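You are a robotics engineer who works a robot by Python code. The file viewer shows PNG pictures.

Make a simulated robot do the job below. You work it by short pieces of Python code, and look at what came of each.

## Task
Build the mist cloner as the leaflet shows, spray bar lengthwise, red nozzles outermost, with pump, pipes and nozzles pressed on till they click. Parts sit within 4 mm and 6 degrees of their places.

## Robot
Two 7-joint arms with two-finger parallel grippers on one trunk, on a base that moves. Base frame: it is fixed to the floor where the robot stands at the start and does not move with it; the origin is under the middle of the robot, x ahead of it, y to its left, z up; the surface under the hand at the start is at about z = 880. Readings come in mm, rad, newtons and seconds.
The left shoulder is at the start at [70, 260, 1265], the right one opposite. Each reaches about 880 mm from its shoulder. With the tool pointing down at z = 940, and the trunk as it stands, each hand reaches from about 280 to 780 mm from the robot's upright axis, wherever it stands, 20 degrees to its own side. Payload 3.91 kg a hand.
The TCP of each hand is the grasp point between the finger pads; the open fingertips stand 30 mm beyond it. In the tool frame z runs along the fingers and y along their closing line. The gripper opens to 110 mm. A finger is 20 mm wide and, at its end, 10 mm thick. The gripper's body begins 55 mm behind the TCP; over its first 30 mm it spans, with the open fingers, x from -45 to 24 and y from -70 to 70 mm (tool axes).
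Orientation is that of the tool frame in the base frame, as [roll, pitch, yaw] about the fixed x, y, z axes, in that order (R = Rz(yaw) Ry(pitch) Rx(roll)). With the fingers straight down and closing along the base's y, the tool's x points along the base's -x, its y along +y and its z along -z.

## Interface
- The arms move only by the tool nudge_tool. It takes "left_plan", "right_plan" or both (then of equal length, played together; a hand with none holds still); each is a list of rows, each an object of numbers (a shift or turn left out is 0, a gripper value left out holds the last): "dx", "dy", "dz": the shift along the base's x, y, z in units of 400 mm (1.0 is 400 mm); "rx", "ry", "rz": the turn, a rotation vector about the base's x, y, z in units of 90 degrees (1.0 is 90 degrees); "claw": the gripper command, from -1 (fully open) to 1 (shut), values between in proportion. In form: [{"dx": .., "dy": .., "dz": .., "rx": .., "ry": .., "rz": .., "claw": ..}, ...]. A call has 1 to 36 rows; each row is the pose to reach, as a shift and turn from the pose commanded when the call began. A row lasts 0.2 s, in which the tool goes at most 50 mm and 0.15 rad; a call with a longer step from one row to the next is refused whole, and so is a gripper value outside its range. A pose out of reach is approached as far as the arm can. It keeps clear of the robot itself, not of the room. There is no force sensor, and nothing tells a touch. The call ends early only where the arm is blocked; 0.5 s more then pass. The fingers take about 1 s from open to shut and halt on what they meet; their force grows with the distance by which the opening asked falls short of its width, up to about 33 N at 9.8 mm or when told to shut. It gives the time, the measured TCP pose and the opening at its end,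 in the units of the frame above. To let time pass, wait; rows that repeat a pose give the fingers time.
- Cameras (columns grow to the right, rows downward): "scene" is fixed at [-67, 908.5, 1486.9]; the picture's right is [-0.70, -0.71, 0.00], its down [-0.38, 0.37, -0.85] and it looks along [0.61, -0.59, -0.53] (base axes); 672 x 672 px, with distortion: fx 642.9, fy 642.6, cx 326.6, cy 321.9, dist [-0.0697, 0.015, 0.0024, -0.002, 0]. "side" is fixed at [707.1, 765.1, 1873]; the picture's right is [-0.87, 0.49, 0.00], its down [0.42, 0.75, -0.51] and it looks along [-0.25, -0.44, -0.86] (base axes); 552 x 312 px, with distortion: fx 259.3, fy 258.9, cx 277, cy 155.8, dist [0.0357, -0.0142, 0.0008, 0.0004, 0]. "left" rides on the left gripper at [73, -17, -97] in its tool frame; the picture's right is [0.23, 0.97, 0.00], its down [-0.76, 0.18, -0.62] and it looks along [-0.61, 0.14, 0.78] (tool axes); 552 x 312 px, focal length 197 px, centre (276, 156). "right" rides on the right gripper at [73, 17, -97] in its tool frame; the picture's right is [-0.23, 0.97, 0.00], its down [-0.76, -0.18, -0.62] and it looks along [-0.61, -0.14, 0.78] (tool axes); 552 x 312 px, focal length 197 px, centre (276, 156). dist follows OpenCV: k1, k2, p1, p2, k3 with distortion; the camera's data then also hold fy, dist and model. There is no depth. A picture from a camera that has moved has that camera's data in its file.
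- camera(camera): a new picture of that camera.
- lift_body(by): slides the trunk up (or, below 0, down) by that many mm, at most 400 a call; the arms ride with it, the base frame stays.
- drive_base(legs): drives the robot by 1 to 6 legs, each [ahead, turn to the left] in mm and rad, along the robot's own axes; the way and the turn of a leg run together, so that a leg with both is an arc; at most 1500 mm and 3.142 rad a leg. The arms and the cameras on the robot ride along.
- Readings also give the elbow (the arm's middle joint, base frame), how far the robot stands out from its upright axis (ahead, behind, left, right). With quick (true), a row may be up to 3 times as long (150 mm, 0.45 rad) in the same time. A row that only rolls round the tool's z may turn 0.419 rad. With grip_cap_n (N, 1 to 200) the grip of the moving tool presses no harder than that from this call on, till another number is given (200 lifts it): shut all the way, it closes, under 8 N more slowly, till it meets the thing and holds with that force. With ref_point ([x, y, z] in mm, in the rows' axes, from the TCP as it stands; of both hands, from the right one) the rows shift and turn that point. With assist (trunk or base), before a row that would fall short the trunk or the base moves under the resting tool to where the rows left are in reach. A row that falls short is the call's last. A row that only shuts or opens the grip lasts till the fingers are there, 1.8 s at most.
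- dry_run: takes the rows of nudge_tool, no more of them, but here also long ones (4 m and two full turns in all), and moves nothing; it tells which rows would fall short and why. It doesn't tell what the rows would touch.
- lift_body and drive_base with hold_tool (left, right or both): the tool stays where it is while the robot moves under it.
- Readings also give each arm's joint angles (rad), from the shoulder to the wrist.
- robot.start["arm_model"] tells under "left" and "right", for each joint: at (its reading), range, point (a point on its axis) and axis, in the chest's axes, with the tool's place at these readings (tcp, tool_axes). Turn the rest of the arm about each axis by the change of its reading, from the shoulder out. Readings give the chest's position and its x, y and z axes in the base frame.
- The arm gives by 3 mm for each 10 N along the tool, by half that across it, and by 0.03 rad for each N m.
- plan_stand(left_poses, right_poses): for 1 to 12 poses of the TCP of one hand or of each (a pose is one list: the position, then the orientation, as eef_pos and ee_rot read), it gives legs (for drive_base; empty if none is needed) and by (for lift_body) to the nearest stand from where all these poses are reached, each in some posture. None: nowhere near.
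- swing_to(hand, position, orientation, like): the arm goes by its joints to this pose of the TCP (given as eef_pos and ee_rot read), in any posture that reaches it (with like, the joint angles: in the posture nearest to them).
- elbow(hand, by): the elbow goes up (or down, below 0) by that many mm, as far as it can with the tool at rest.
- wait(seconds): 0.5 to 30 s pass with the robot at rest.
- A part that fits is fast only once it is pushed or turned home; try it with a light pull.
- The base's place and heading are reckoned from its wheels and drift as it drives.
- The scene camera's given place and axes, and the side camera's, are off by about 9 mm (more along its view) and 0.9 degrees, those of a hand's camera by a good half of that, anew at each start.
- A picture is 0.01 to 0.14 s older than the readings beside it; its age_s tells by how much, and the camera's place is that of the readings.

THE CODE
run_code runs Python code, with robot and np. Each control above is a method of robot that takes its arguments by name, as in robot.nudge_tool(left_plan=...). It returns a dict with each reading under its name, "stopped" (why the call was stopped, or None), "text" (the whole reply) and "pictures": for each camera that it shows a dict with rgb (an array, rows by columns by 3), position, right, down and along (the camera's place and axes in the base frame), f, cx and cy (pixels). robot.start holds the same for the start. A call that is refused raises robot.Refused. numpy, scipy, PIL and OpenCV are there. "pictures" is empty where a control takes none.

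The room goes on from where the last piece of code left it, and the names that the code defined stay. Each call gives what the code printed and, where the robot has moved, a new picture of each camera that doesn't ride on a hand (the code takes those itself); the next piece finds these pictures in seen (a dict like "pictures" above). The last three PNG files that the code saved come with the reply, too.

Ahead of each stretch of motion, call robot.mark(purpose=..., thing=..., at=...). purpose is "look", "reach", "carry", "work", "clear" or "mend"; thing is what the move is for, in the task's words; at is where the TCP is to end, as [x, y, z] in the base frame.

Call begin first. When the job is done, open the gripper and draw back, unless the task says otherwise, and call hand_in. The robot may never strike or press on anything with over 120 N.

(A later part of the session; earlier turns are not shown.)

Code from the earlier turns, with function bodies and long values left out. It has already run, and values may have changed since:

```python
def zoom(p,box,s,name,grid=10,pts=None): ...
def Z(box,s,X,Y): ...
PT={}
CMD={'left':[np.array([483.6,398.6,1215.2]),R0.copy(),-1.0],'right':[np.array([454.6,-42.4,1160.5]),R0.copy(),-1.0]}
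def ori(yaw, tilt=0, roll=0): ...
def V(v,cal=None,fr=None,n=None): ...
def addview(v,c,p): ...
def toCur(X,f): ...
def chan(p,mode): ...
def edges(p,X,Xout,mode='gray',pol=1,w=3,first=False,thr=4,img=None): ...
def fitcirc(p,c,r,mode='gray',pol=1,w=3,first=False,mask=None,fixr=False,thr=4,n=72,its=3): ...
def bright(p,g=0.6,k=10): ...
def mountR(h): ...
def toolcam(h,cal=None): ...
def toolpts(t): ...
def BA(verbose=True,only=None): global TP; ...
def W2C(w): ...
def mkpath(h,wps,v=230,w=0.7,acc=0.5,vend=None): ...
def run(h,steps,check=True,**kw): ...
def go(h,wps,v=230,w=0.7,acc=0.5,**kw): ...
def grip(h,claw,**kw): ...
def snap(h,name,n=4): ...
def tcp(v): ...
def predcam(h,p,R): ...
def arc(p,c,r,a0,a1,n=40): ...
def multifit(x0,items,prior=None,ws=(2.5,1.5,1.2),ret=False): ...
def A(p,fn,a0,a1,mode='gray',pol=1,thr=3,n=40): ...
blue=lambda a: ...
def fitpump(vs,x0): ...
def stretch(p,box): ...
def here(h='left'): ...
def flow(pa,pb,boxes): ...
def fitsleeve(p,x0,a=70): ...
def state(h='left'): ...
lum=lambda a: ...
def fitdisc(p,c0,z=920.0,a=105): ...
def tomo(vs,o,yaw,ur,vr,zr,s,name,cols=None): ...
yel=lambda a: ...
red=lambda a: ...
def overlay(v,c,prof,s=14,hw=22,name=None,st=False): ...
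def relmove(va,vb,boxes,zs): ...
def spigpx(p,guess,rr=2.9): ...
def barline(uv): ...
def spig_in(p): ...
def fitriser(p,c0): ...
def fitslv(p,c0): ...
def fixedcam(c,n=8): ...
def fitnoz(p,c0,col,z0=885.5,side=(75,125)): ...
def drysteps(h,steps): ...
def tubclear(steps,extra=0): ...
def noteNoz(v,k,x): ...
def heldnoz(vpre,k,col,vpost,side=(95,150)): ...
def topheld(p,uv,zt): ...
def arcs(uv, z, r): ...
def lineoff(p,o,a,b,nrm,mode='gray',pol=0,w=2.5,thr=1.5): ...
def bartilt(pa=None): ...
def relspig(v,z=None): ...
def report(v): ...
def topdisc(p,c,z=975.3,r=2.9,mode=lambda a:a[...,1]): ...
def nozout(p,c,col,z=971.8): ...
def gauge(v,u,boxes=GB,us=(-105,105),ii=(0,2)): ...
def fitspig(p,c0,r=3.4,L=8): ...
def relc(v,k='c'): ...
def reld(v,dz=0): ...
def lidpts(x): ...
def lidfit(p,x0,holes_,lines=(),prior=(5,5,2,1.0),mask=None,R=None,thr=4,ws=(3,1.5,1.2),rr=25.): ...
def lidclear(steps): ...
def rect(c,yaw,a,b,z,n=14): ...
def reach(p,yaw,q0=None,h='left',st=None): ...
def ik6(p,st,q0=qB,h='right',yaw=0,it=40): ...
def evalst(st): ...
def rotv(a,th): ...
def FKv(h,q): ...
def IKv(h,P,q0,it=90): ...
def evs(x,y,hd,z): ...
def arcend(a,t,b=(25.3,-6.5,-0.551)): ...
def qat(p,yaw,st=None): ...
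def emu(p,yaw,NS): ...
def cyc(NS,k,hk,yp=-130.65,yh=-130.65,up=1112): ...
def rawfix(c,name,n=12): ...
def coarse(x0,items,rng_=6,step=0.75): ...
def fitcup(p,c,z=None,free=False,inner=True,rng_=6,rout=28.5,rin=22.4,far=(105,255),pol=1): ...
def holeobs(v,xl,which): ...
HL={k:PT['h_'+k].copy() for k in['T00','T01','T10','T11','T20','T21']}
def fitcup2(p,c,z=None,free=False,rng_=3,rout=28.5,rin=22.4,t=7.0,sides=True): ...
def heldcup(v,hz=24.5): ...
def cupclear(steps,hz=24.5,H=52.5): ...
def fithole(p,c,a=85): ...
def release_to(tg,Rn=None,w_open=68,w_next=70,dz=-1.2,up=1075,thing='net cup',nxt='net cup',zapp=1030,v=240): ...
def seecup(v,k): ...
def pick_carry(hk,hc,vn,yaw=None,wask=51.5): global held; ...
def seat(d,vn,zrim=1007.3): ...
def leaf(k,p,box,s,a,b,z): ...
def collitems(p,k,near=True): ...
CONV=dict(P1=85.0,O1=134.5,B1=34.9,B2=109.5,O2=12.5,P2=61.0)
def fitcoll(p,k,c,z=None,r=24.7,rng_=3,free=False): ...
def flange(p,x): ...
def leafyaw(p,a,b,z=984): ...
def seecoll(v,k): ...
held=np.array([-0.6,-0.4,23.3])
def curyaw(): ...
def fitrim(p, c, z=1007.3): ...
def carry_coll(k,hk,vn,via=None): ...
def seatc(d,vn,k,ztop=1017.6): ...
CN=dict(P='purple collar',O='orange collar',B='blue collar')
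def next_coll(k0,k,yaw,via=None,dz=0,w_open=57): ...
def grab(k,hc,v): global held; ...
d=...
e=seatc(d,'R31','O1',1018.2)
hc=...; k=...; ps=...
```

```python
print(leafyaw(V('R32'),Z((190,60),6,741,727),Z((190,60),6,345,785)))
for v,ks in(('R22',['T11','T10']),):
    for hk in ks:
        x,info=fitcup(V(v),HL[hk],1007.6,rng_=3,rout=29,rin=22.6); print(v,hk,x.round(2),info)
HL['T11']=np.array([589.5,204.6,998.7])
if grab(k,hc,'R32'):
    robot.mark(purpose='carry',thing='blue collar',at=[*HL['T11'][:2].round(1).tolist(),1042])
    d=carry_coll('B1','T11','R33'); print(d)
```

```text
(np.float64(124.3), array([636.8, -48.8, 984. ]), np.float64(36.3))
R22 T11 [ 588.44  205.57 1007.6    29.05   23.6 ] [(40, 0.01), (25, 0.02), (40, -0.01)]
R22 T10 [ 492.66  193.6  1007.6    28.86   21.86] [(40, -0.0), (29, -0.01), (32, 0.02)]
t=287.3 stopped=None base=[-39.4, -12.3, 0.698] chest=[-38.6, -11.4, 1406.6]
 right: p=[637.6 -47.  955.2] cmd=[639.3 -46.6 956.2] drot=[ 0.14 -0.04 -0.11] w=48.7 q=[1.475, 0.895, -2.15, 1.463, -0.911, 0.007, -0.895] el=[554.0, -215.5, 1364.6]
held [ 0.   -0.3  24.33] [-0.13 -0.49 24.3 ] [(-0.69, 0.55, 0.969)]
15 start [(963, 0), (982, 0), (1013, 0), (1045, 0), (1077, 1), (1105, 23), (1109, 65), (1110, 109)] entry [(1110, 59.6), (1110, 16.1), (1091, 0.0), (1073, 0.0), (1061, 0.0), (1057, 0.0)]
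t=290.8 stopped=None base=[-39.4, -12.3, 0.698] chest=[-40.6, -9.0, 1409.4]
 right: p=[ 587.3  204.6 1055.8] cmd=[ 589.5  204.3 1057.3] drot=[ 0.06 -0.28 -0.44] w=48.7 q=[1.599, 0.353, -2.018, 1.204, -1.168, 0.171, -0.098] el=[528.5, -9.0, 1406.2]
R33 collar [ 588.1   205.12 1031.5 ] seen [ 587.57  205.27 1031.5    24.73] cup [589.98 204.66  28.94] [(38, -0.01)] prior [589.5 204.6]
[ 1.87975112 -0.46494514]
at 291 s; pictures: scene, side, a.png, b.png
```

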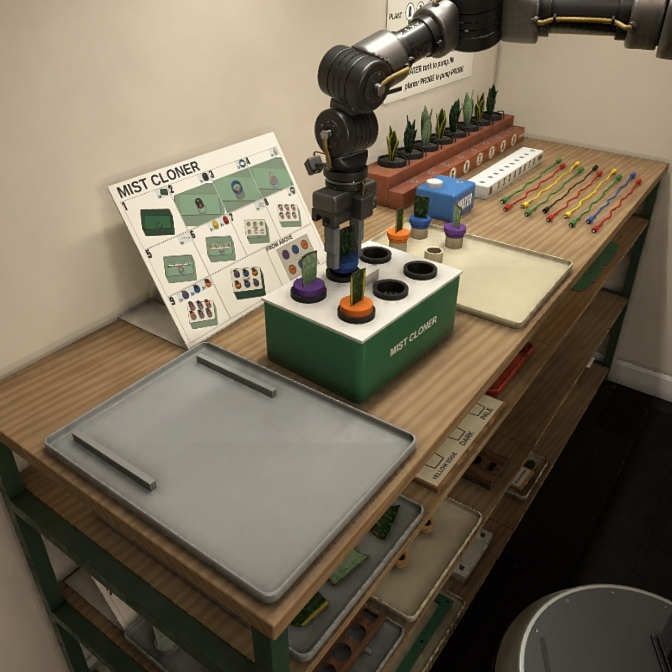

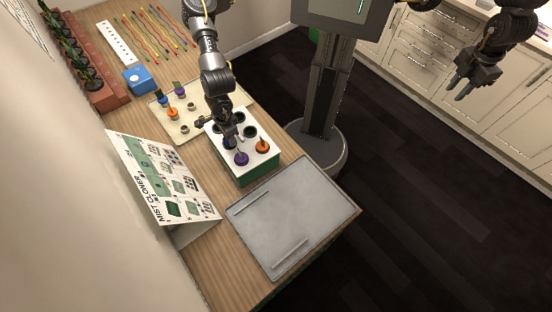

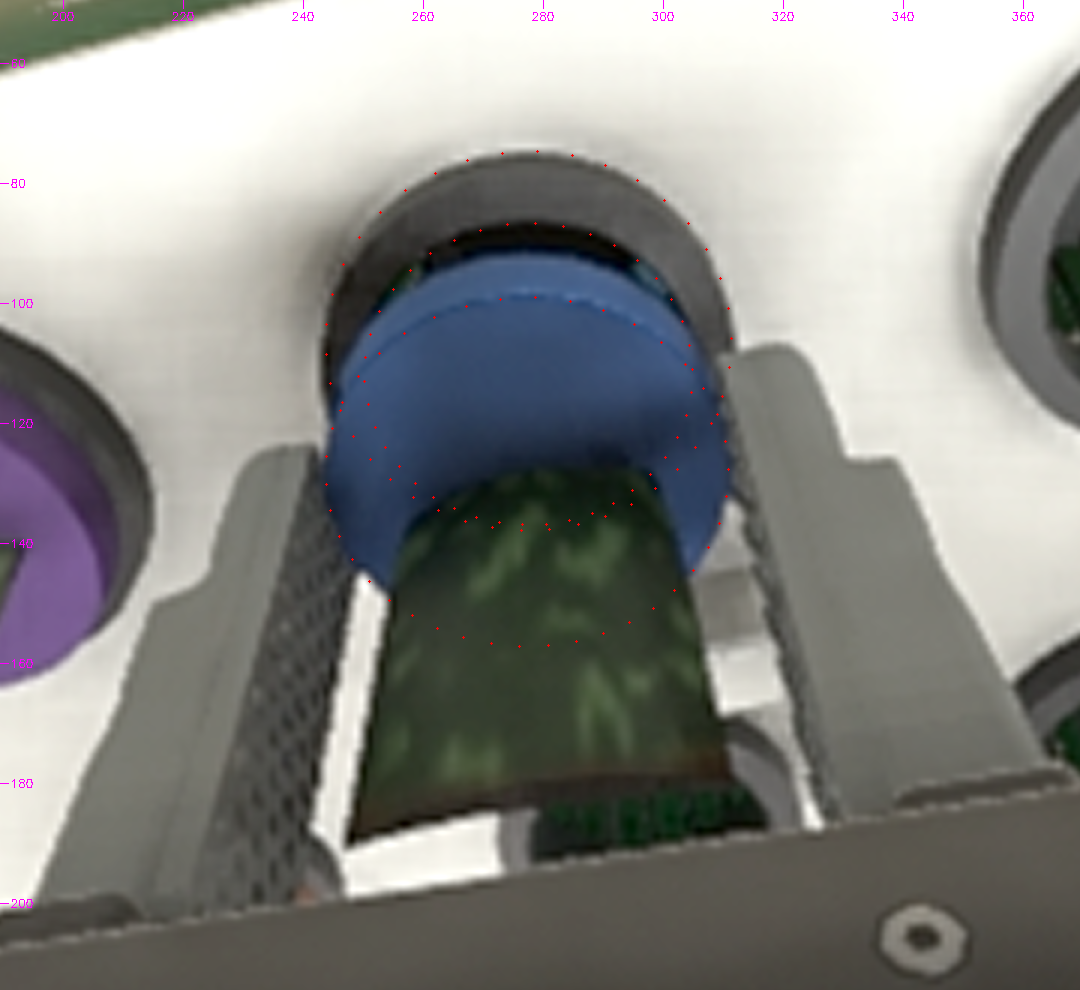

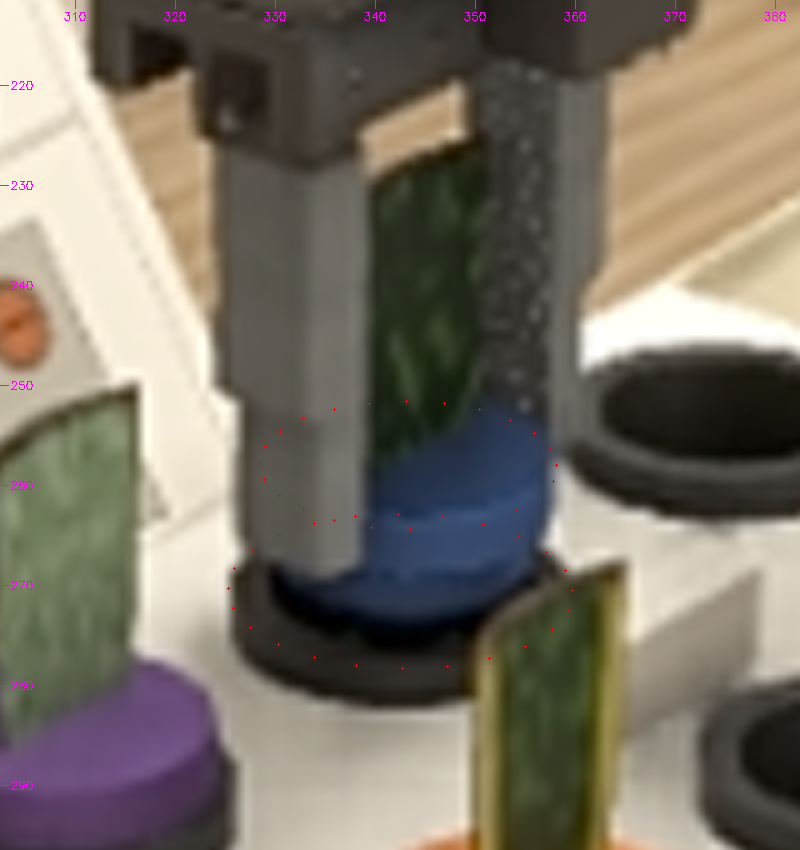

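```python
e=seatc(d,'R34','B1',1018.2)
if e<2:
    r=next_coll('B1','B2',-90,dz=-e if e>1.2 else 0)
    k='B2'; hc=seecoll('R35',k)
    ps=fixedcam('scene'); zoom(bright(ps,0.8,3.1),(270,215,450,335),6,'c.png',10)
```

```text
t=291.9 stopped=None base=[-39.4, -12.3, 0.698] chest=[-40.9, -8.7, 1409.4]
 right: p=[ 589.5  203.3 1042.5] cmd=[ 590.8  204.  1042.4] drot=[ 0.06 -0.28 -0.44] w=48.7 q=[1.574, 0.344, -2.026, 1.171, -1.148, 0.168, -0.115] el=[527.0, -6.4, 1396.6]
R34 top at [ 590.3   203.98 1018.34] seen [ 589.98  204.01 1018.34   24.69]
t=292.6 stopped=None base=[-39.4, -12.3, 0.698] chest=[-40.7, -8.9, 1409.4]
 right: p=[ 590.9  204.2 1041.2] cmd=[ 590.8  204.  1042.4] drot=[ 0.06 -0.28 -0.44] w=56.8 q=[1.571, 0.346, -2.026, 1.169, -1.147, 0.168, -0.117] el=[526.3, -7.7, 1394.4]
19 start [(1049, 0), (1070, 0), (1103, 0), (1126, 25), (1123, 70), (1120, 114), (1117, 158)] entry [(1090, 128.5), (1080, 84.2), (1071, 39.9), (1052, 4.8), (1025, 0.0), (1000, 0.0), (976, 0.0), (961, 0.0), (956, 0.0)]
t=296.8 stopped=None base=[-39.4, -12.3, 0.698] chest=[-39.0, -10.5, 1411.9]
 right: p=[ 759.2 -227.9  957.5] cmd=[ 761.7 -227.6  956.2] drot=[ 0.23  0.21 -0.1 ] w=61.0 q=[1.335, 0.969, -2.164, 0.761, -0.876, 0.436, -2.45] el=[545.3, -245.4, 1338.8]
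R35 [ 760.2 -227.6  957.7] [ 761.54 -229.5   931.5    24.78] [(16, 0.0), (12, 0.05), (29, 0.03)] held [-2.08  1.46 26.18] flange [12.27438664]
at 297 s; pictures: scene, side, b.png, a.png, c.png
```

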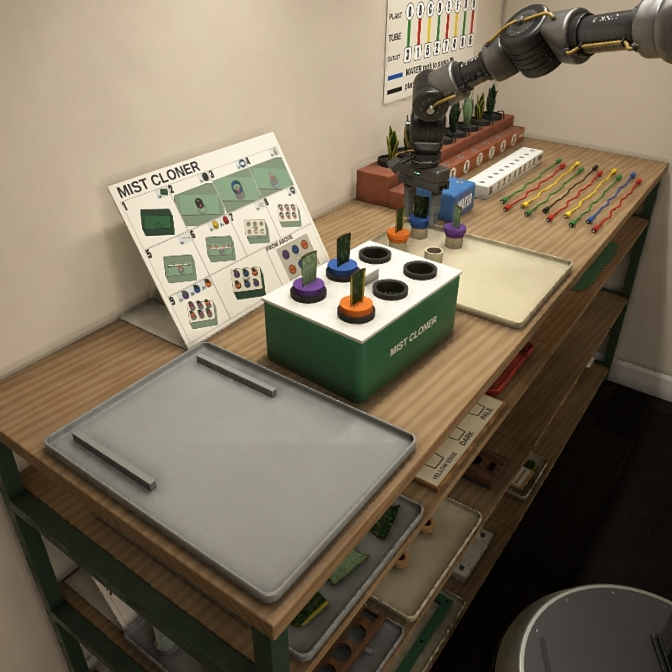

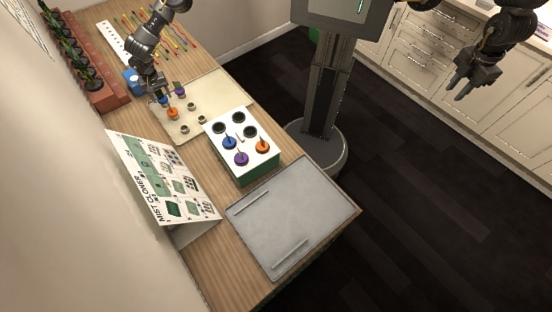

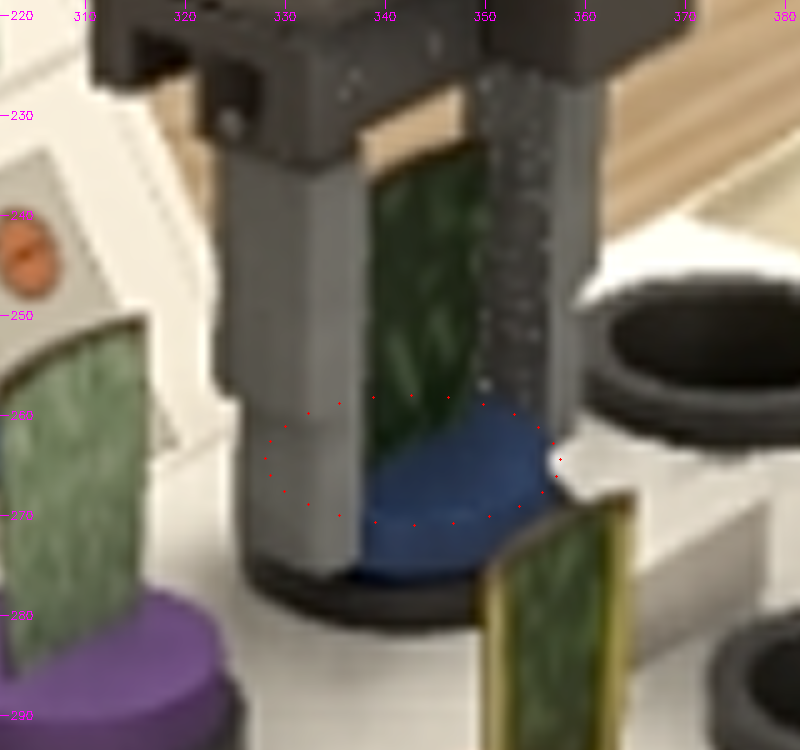

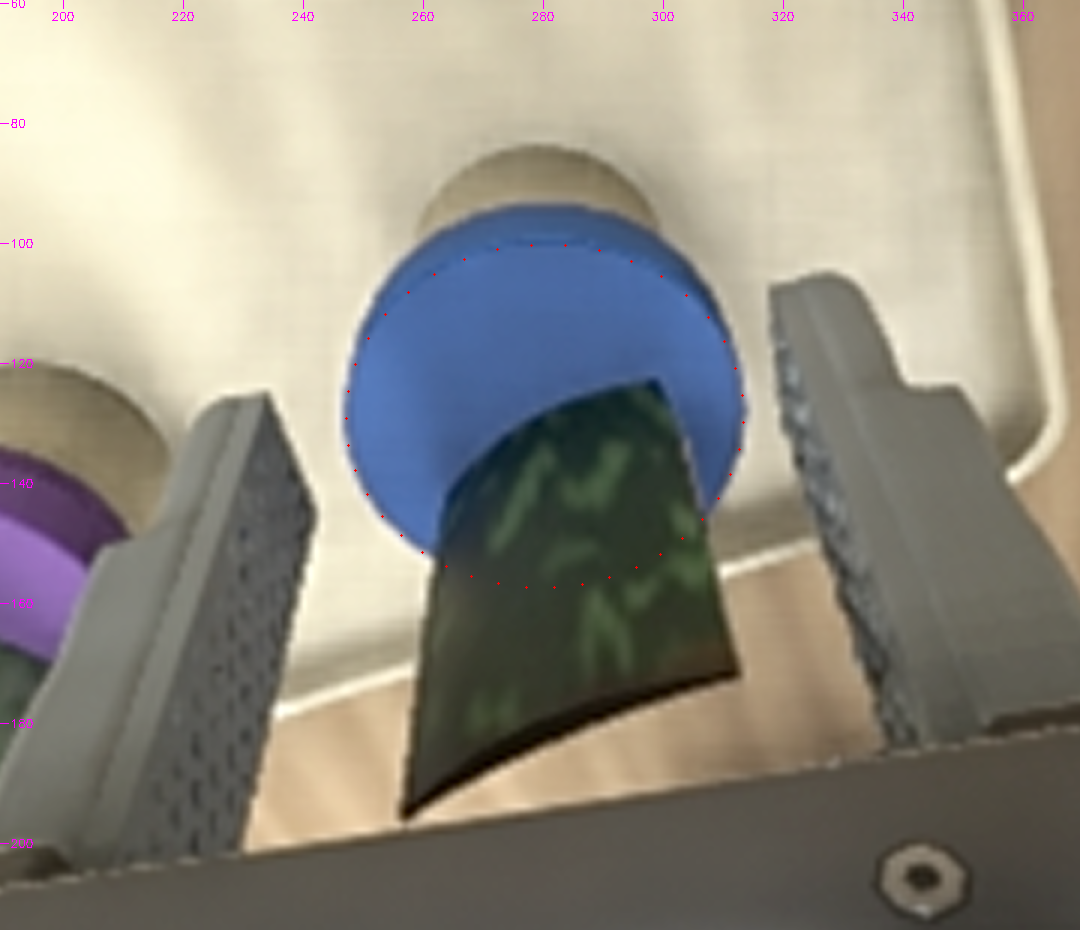

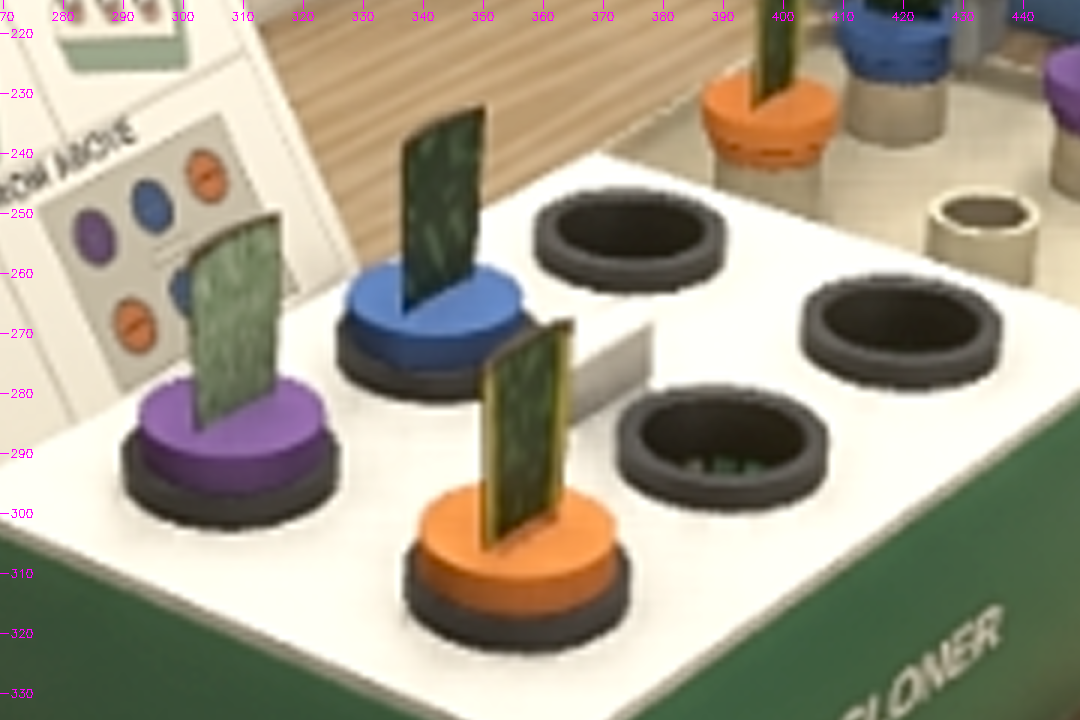

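```python
print(leafyaw(V('R35'),Z((190,60),6,742,678),Z((190,60),6,400,824)))
def grab2(k,hc,v):
    global held
    c0=CMD['right'][0].copy(); R_=CMD['right'][1]; sh=R_@(0.8*(hc-[0,-0.3,24]))
    r=run('right',[(c0+sh,R_,W2C(57)),(c0+sh,R_,W2C(44.5))],check=False)
    if not 47.5<r['right_width']<50.5: print('odd width'); return False
    p=snap('right',v+'g'); T,R=tcp(v+'g'); x,info=fitcoll(p,k,PT[k+'t'],931.5); h2=R.T@(x[:3]-T)
    held=np.array([h2[0],-0.3,h2[2]]); print('held',held.round(2),h2.round(2),x.round(2),info); return True
HL['T10']=np.array([494.0,193.6,998.7])
if grab2(k,hc,'R35'):
    robot.mark(purpose='carry',thing='blue collar',at=[*HL['T10'][:2].round(1).tolist(),1042])
    d=carry_coll('B2','T10','R36',via=(570,10)); print(d)
```

```text
(np.float64(19.3), array([ 762.1, -231.9,  984. ]), np.float64(36.6))
t=297.5 stopped=None base=[-39.4, -12.3, 0.698] chest=[-40.5, -10.7, 1410.9]
 right: p=[ 761.5 -229.3  956.3] cmd=[ 763.1 -229.2  954.5] drot=[ 0.46  0.15 -0.16] w=49.0 q=[1.325, 0.956, -2.171, 0.728, -0.871, 0.461, -2.457] el=[544.8, -244.9, 1337.2]
held [-0.65 -0.3  24.65] [-0.65 -0.28 24.65] [ 762.16 -229.37  931.5    24.66] [(16, -0.83), (12, 0.08), (30, 0.02)]
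22 start [(961, 0), (981, 0), (1013, 0), (1047, 0), (1081, 2), (1107, 29), (1108, 74), (1109, 119)] entry [(1110, 49.0), (1110, 18.5), (1092, 0.1), (1073, 0.0), (1062, 0.0), (1058, 0.0)]
t=302.2 stopped=None base=[-39.4, -12.3, 0.698] chest=[-39.6, -9.3, 1408.4]
 right: p=[ 493.3  192.5 1057.8] cmd=[ 494.6  193.2 1057.6] drot=[-0.08 -0.45  0.02] w=49.0 q=[1.611, 0.387, -1.965, 1.611, -1.192, 0.012, 0.579] el=[535.3, -20.2, 1414.9]
R36 collar [ 493.34  193.09 1033.46] seen [ 494.75  192.67 1033.46   25.01] cup [493.78 193.03  28.97] [(40, 0.0)] prior [494.  193.6]
[ 0.43831839 -0.06235907]
at 302 s; pictures: scene, side, a.png, b.png
```

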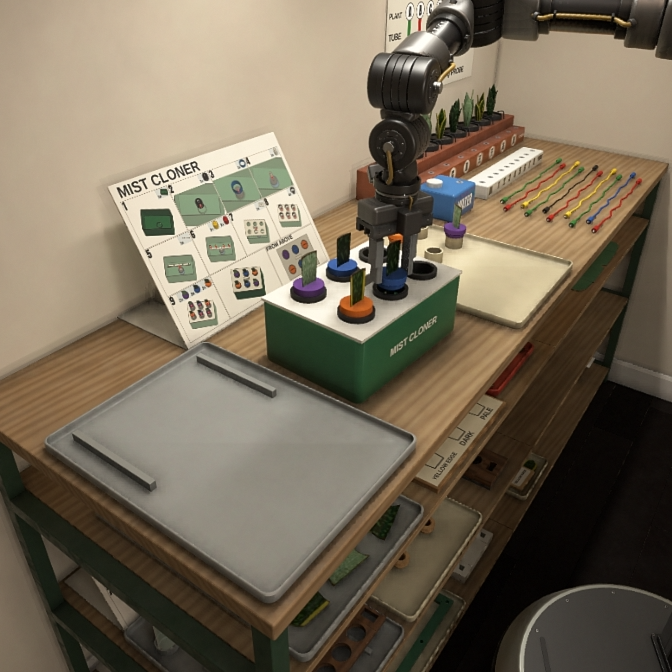

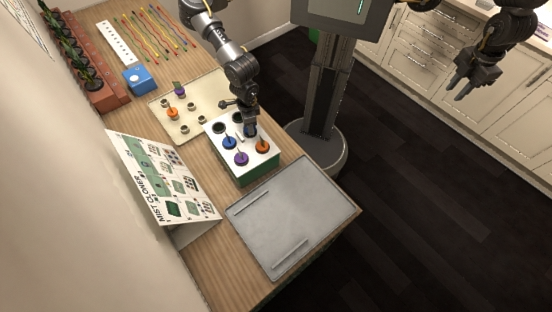

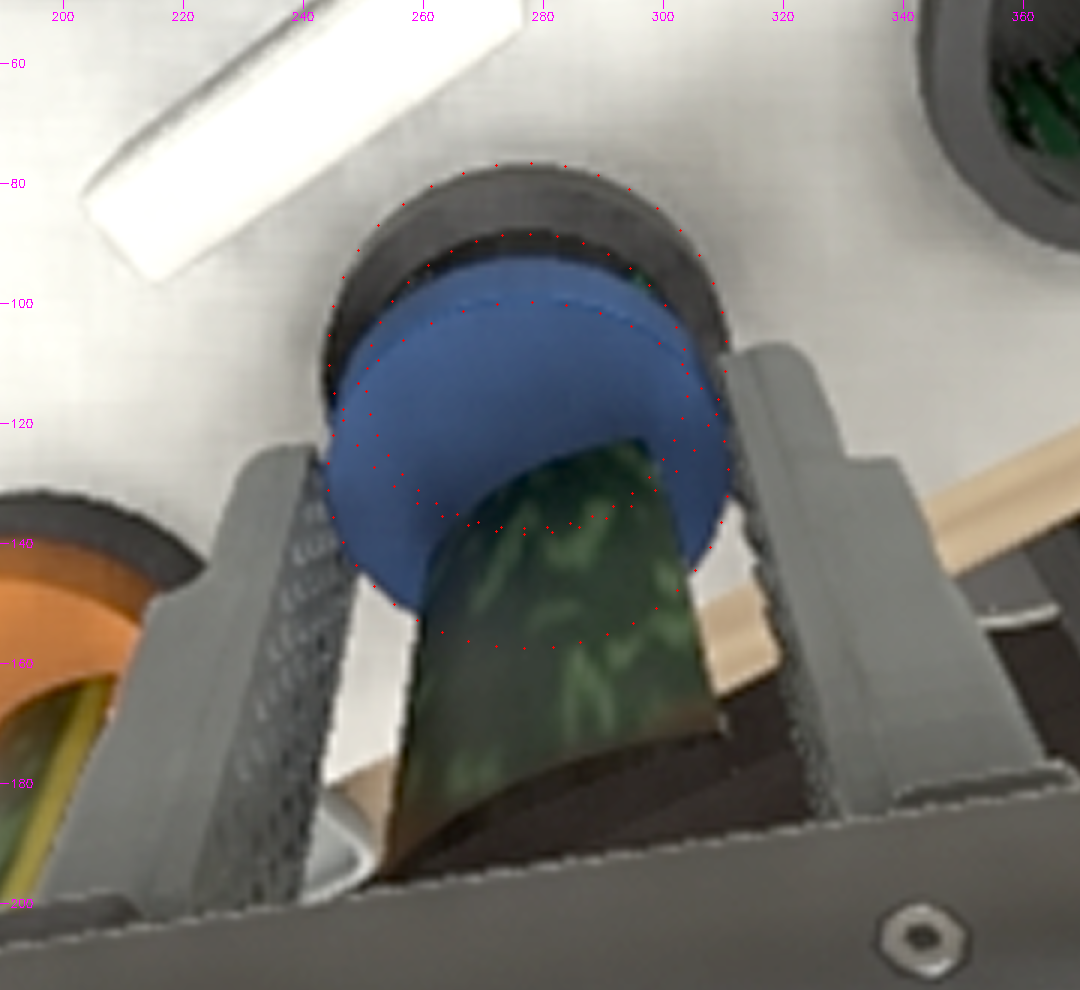

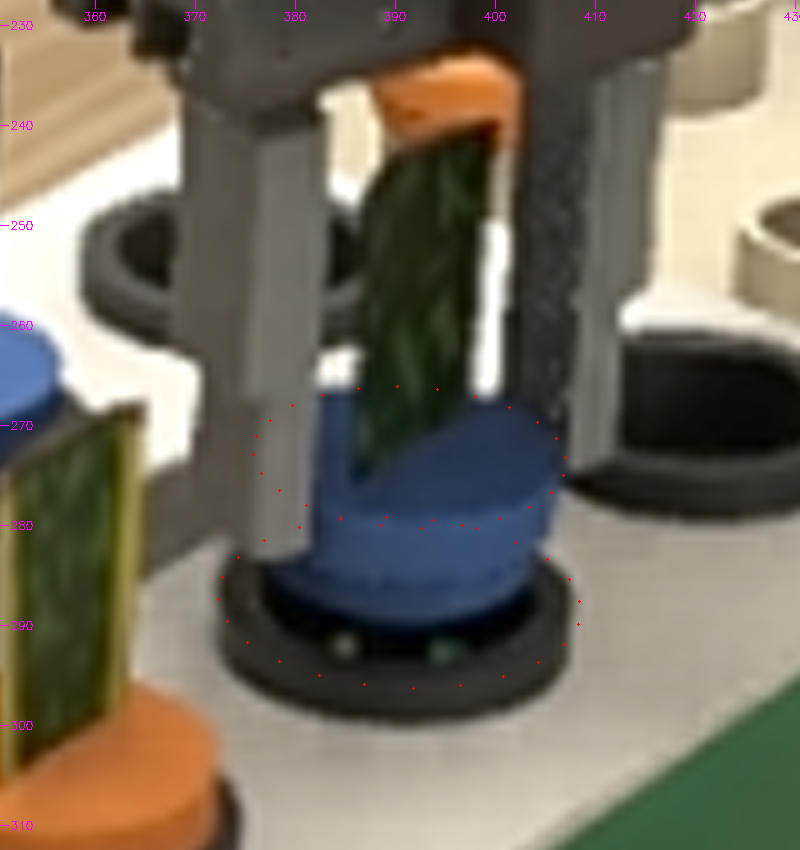

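```python
e=seatc([0.2,0],'R37','B2',1018.2)
if e<2:
    r=next_coll('B2','O2',-150,via=(580,40),dz=-e if e>1.2 else 0)
    k='O2'; hc=seecoll('R38',k)
    ps=fixedcam('scene'); zoom(bright(ps,0.8,3.1),(270,215,450,335),6,'c.png',10)
```

```text
t=303.4 stopped=None base=[-39.4, -12.3, 0.698] chest=[-41.1, -10.0, 1409.2]
 right: p=[ 494.2  193.1 1043.1] cmd=[ 494.7  193.2 1041.8] drot=[-0.19 -0.43  0.02] w=49.0 q=[1.59, 0.377, -1.991, 1.585, -1.162, 0.003, 0.564] el=[531.1, -21.1, 1401.6]
R37 top at [ 494.08  192.71 1018.67] seen [ 494.59  192.72 1018.67   24.78]
t=304.0 stopped=None base=[-39.4, -12.3, 0.698] chest=[-40.0, -9.4, 1408.6]
 right: p=[ 494.7  192.3 1039.6] cmd=[ 494.7  193.2 1041.8] drot=[-0.26 -0.47 -0.04] w=56.7 q=[1.587, 0.375, -1.991, 1.583, -1.162, 0.003, 0.564] el=[531.1, -20.0, 1401.5]
18 start [(1049, 0), (1069, 0), (1101, 0), (1126, 22), (1122, 67), (1118, 112), (1113, 156)] entry [(1088, 122.7), (1079, 78.5), (1069, 34.3), (1049, 3.3), (1023, 0.0), (999, 0.0), (976, 0.0), (961, 0.0), (956, 0.0)]
t=308.0 stopped=None base=[-39.4, -12.3, 0.698] chest=[-40.3, -10.1, 1409.3]
 right: p=[ 744.9 -131.   953.8] cmd=[ 745.8 -130.2  956.2] drot=[-0.14 -0.28 -0.09] w=60.9 q=[1.381, 0.873, -2.128, 0.904, -0.916, 0.302, -1.223] el=[550.6, -210.5, 1343.8]
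R38 [ 745.5 -131.3  954.6] [ 744.3  -131.24  931.5    24.32] [(13, 0.04), (15, -0.05), (21, 0.0)] held [-1.12 -0.77 23.06] flange [13.55910022]
at 308 s; pictures: scene, side, b.png, a.png, c.png
```

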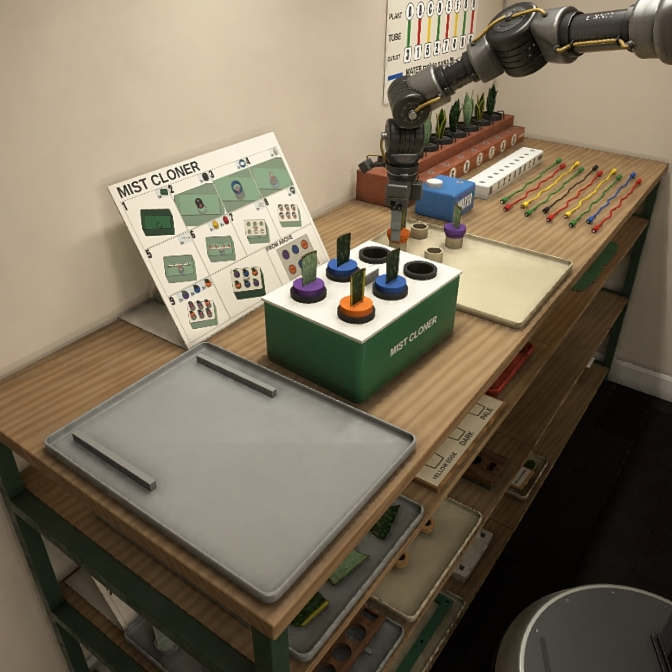

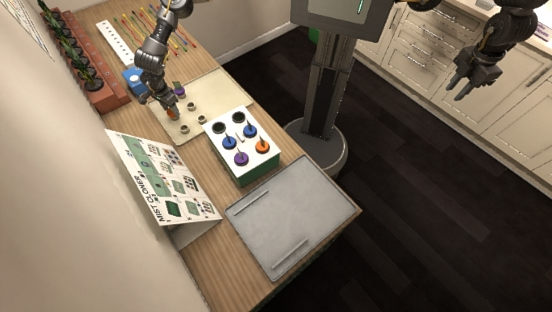

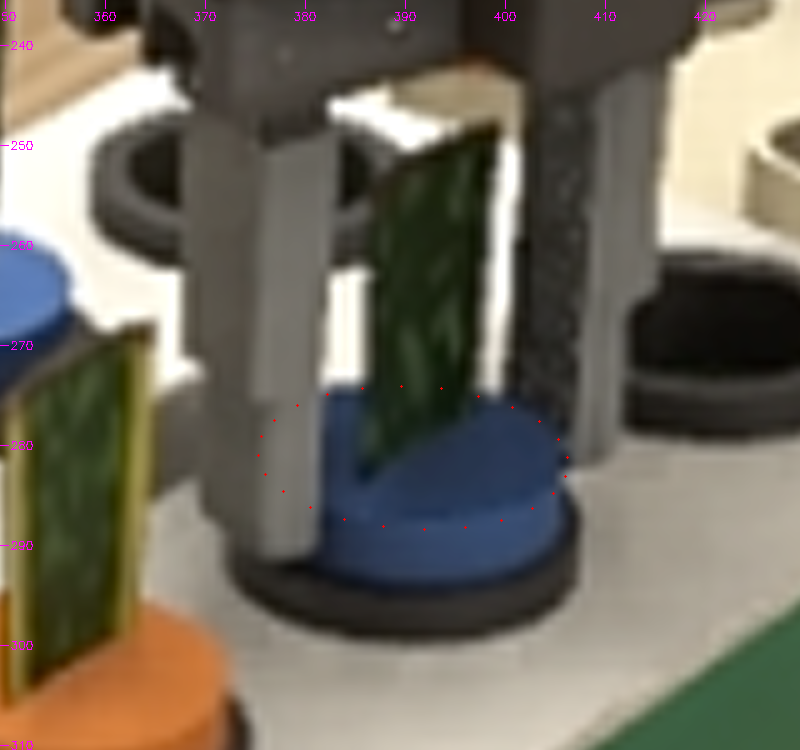

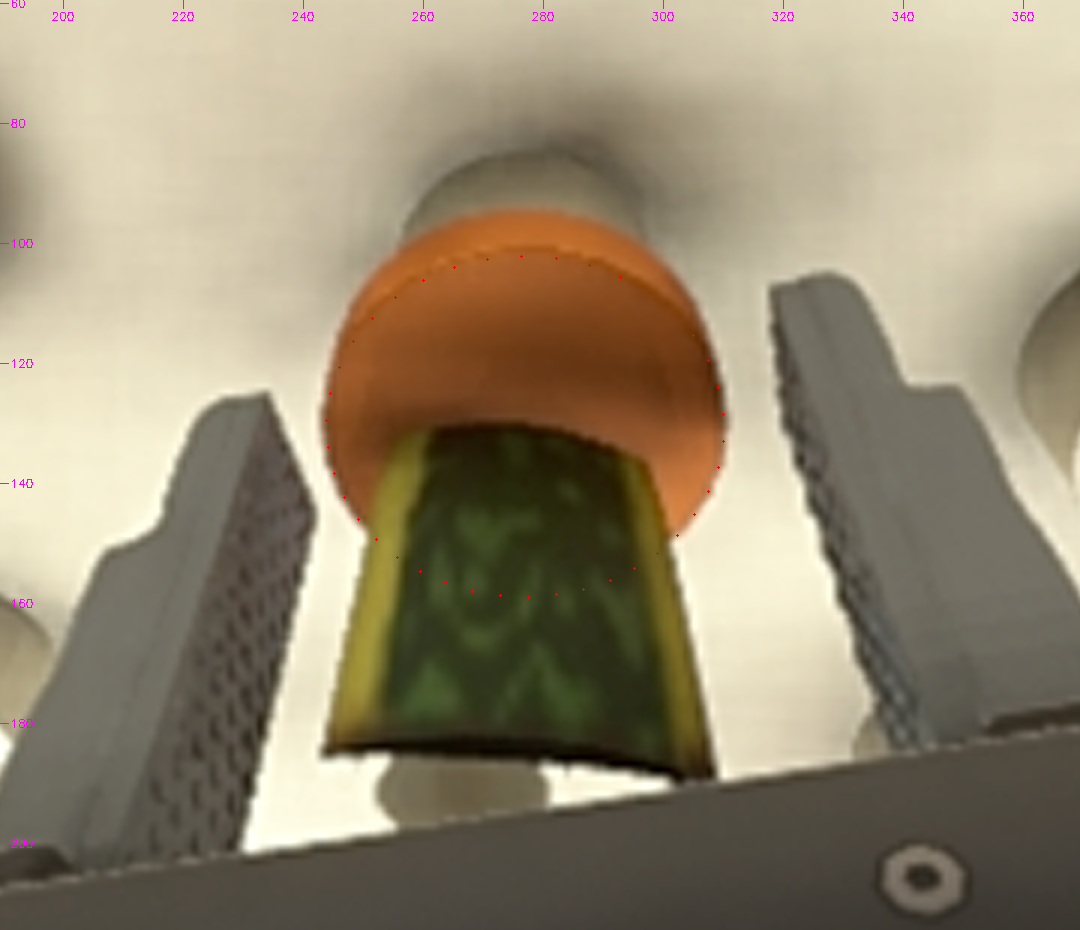

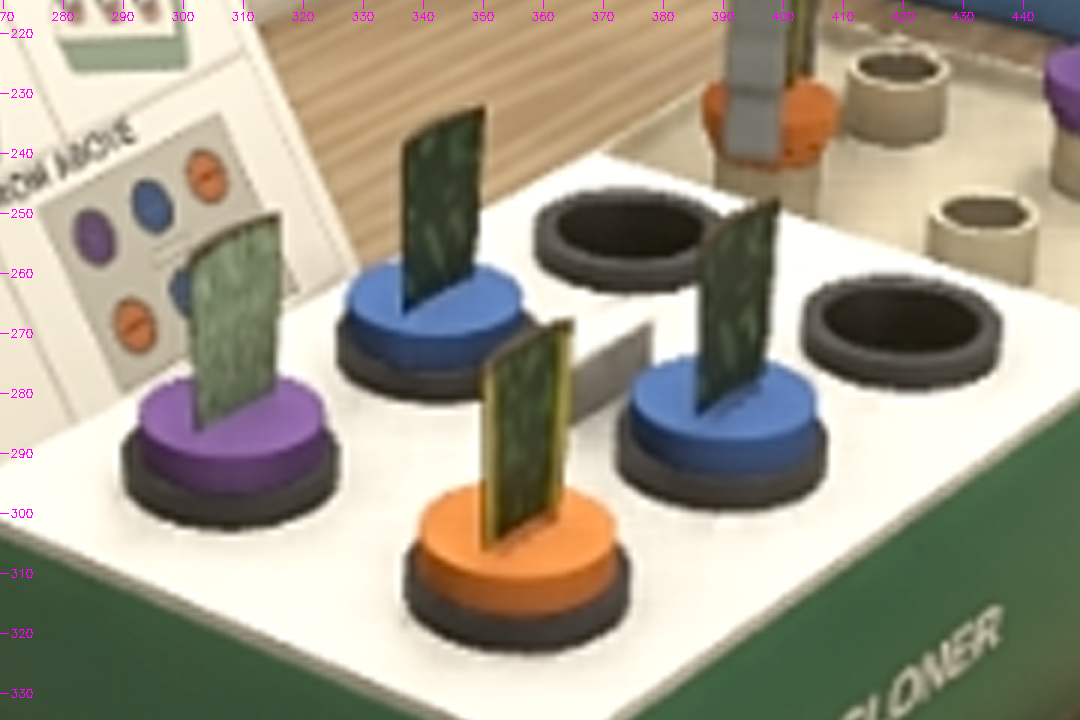

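```python
ly=leafyaw(V('R38'),Z((190,60),6,320,757),Z((190,60),6,719,787)); print(ly, leafyaw(V('R38'),Z((190,60),6,400,434),Z((190,60),6,648,462),931.5))
CONV['O2']=0.5*(ly[0]-90+12.5); print(CONV['O2'])
HL['T21']=np.array([599.2,114.4,998.7])
if grab(k,hc,'R38'):
    held[0]=-0.55
    robot.mark(purpose='carry',thing='orange collar',at=[*HL['T21'][:2].round(1).tolist(),1042])
    d=carry_coll('O2','T21','R39'); print(d)
```

```text
(np.float64(100.7), array([ 742.8, -131.2,  984. ]), np.float64(35.8)) (np.float64(99.4), array([ 743.8, -131.4,  931.5]), np.float64(30.9))
11.600000000000001
t=308.8 stopped=None base=[-39.4, -12.3, 0.698] chest=[-40.1, -10.1, 1409.3]
 right: p=[ 745.2 -130.9  953.3] cmd=[ 745.8 -130.2  956.2] drot=[-0.14 -0.28 -0.09] w=48.9 q=[1.379, 0.873, -2.128, 0.901, -0.915, 0.304, -1.223] el=[550.4, -206.3, 1341.8]
held [-1.5  -0.3  22.76] [-1.88 -0.46 22.47] [(0.27, 0.73, 0.922)]
16 start [(963, 0), (982, 0), (1012, 0), (1043, 0), (1075, 1), (1104, 19), (1109, 61), (1109, 103)] entry [(1110, 52.9), (1109, 11.1), (1088, 0.0), (1071, 0.0), (1059, 0.0), (1056, 0.0)]
t=312.5 stopped=None base=[-39.4, -12.3, 0.698] chest=[-38.6, -10.6, 1405.5]
 right: p=[ 599.2  113.2 1054.9] cmd=[ 599.8  114.4 1055.8] drot=[-0.04 -0.14 -0.12] w=48.9 q=[1.634, 0.6, -2.03, 1.478, -1.154, 0.087, -0.419] el=[555.0, -98.1, 1413.1]
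R39 collar [ 599.89  113.08 1032.2 ] seen [ 600.28  112.88 1032.2    24.96] cup [598.91 113.66  28.94] [(40, 0.0)] prior [599.2 114.4]
[-0.98187093  0.58934202]
at 313 s; pictures: scene, side, a.png, b.png
```

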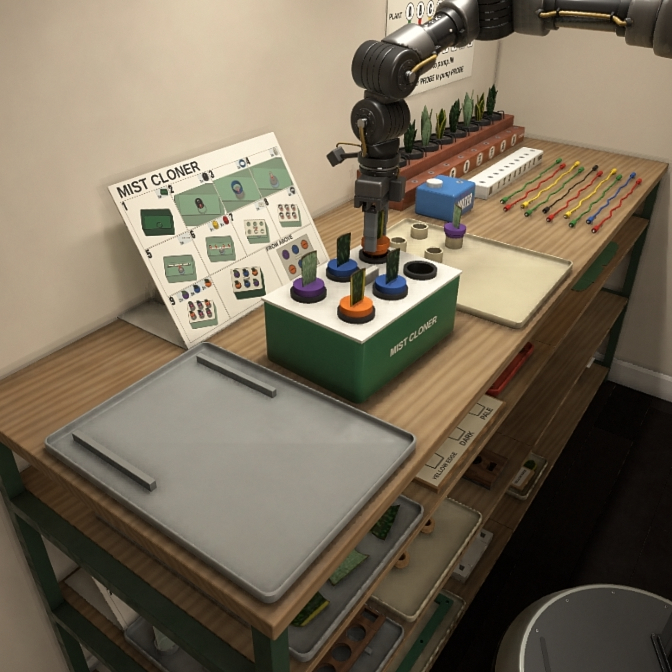

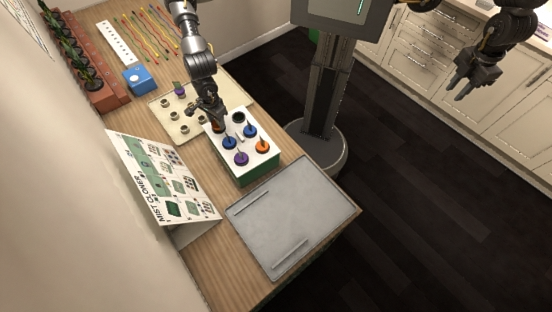

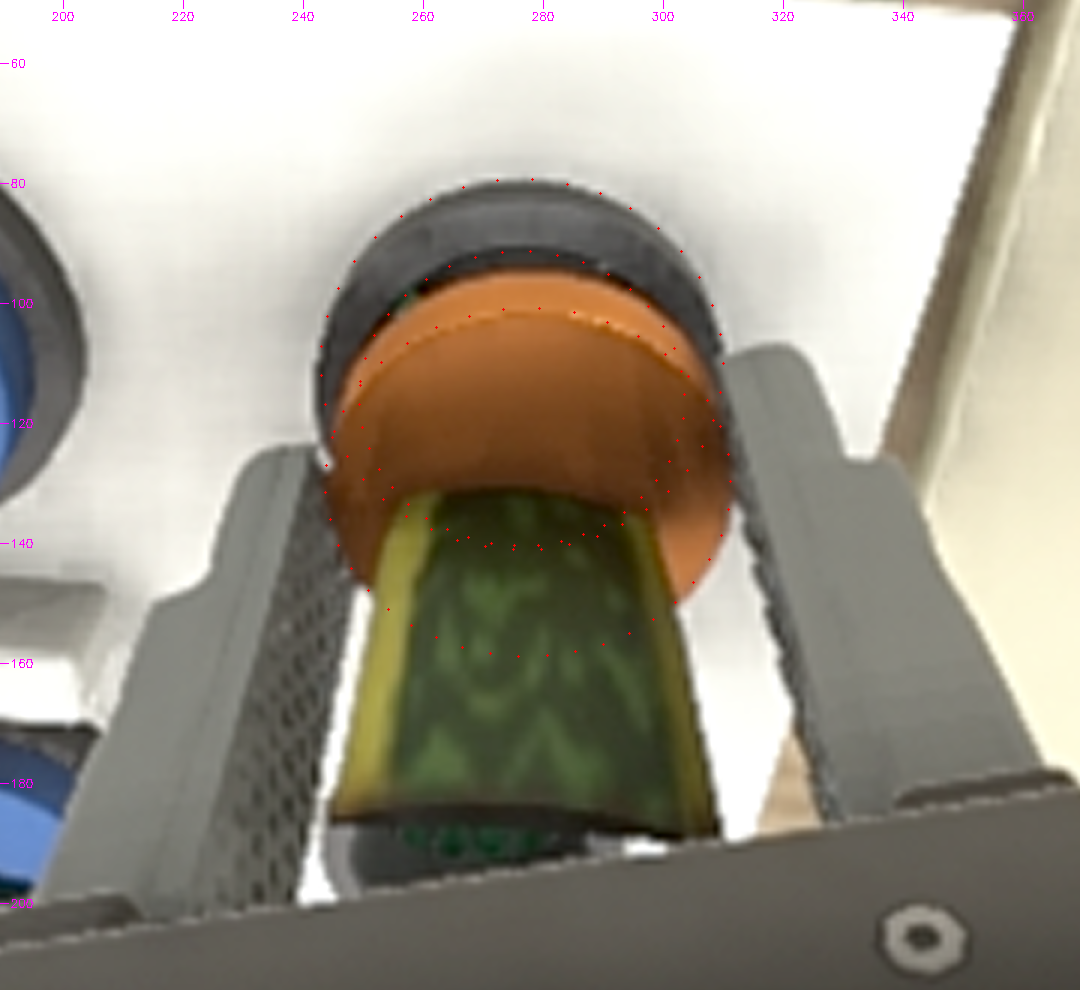

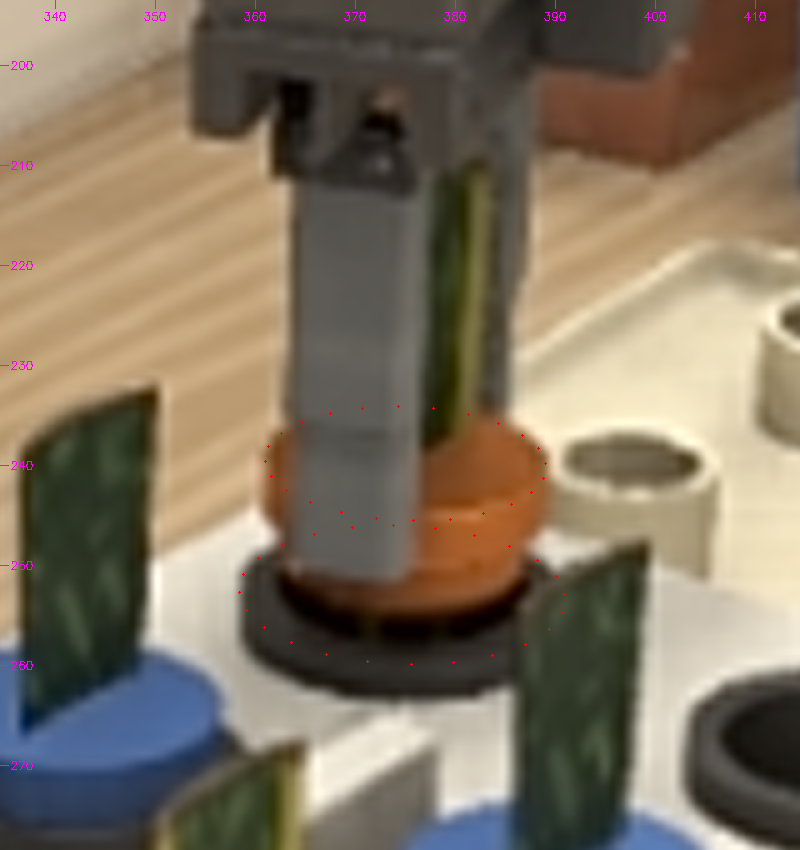

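```python
e=seatc([-0.7,0.6],'R40','O2',1018.2)
if e<2:
    r=next_coll('O2','P2',-110,dz=-e if e>1.2 else 0)
    k='P2'; hc=seecoll('R41',k)
    ps=fixedcam('scene'); zoom(bright(ps,0.8,3.1),(270,205,450,335),6,'c.png',10)
```

```text
t=313.7 stopped=None base=[-39.4, -12.3, 0.698] chest=[-40.5, -9.1, 1405.6]
 right: p=[ 598.5  114.6 1041.6] cmd=[ 599.3  114.8 1040.5] drot=[ 0.01 -0.25 -0.12] w=48.9 q=[1.604, 0.588, -2.033, 1.454, -1.134, 0.075, -0.428] el=[556.9, -95.4, 1402.9]
R40 top at [ 598.8   115.   1018.52] seen [ 598.93  114.76 1018.52   25.02]
t=314.2 stopped=None base=[-39.4, -12.3, 0.698] chest=[-39.0, -9.4, 1406.0]
 right: p=[ 599.3  114.2 1040.1] cmd=[ 599.3  114.8 1040.5] drot=[-0.14 -0.19 -0.12] w=56.7 q=[1.602, 0.59, -2.033, 1.459, -1.134, 0.072, -0.424] el=[556.8, -96.1, 1403.7]
17 start [(1047, 0), (1068, 0), (1100, 0), (1126, 21), (1122, 66), (1118, 111), (1114, 156)] entry [(1095, 121.5), (1083, 77.7), (1071, 34.0), (1050, 3.4), (1024, 0.0), (999, 0.0), (976, 0.0), (961, 0.0), (956, 0.0)]
t=318.0 stopped=None base=[-39.4, -12.3, 0.698] chest=[-39.1, -9.1, 1409.8]
 right: p=[ 673.5 -243.3  955.2] cmd=[ 673.9 -244.   956.2] drot=[ 0.02 -0.29  0.02] w=61.1 q=[1.41, 1.236, -2.14, 1.328, -0.853, 0.105, -1.946] el=[516.4, -338.0, 1369.1]
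R41 [ 674.6 -243.9  954.9] [ 673.2  -244.45  931.5    24.65] [(13, 0.0), (12, 0.04), (30, -0.04)] held [-1.05 -1.22 23.44] flange [11.5802393]
at 318 s; pictures: scene, side, b.png, a.png, c.png
```

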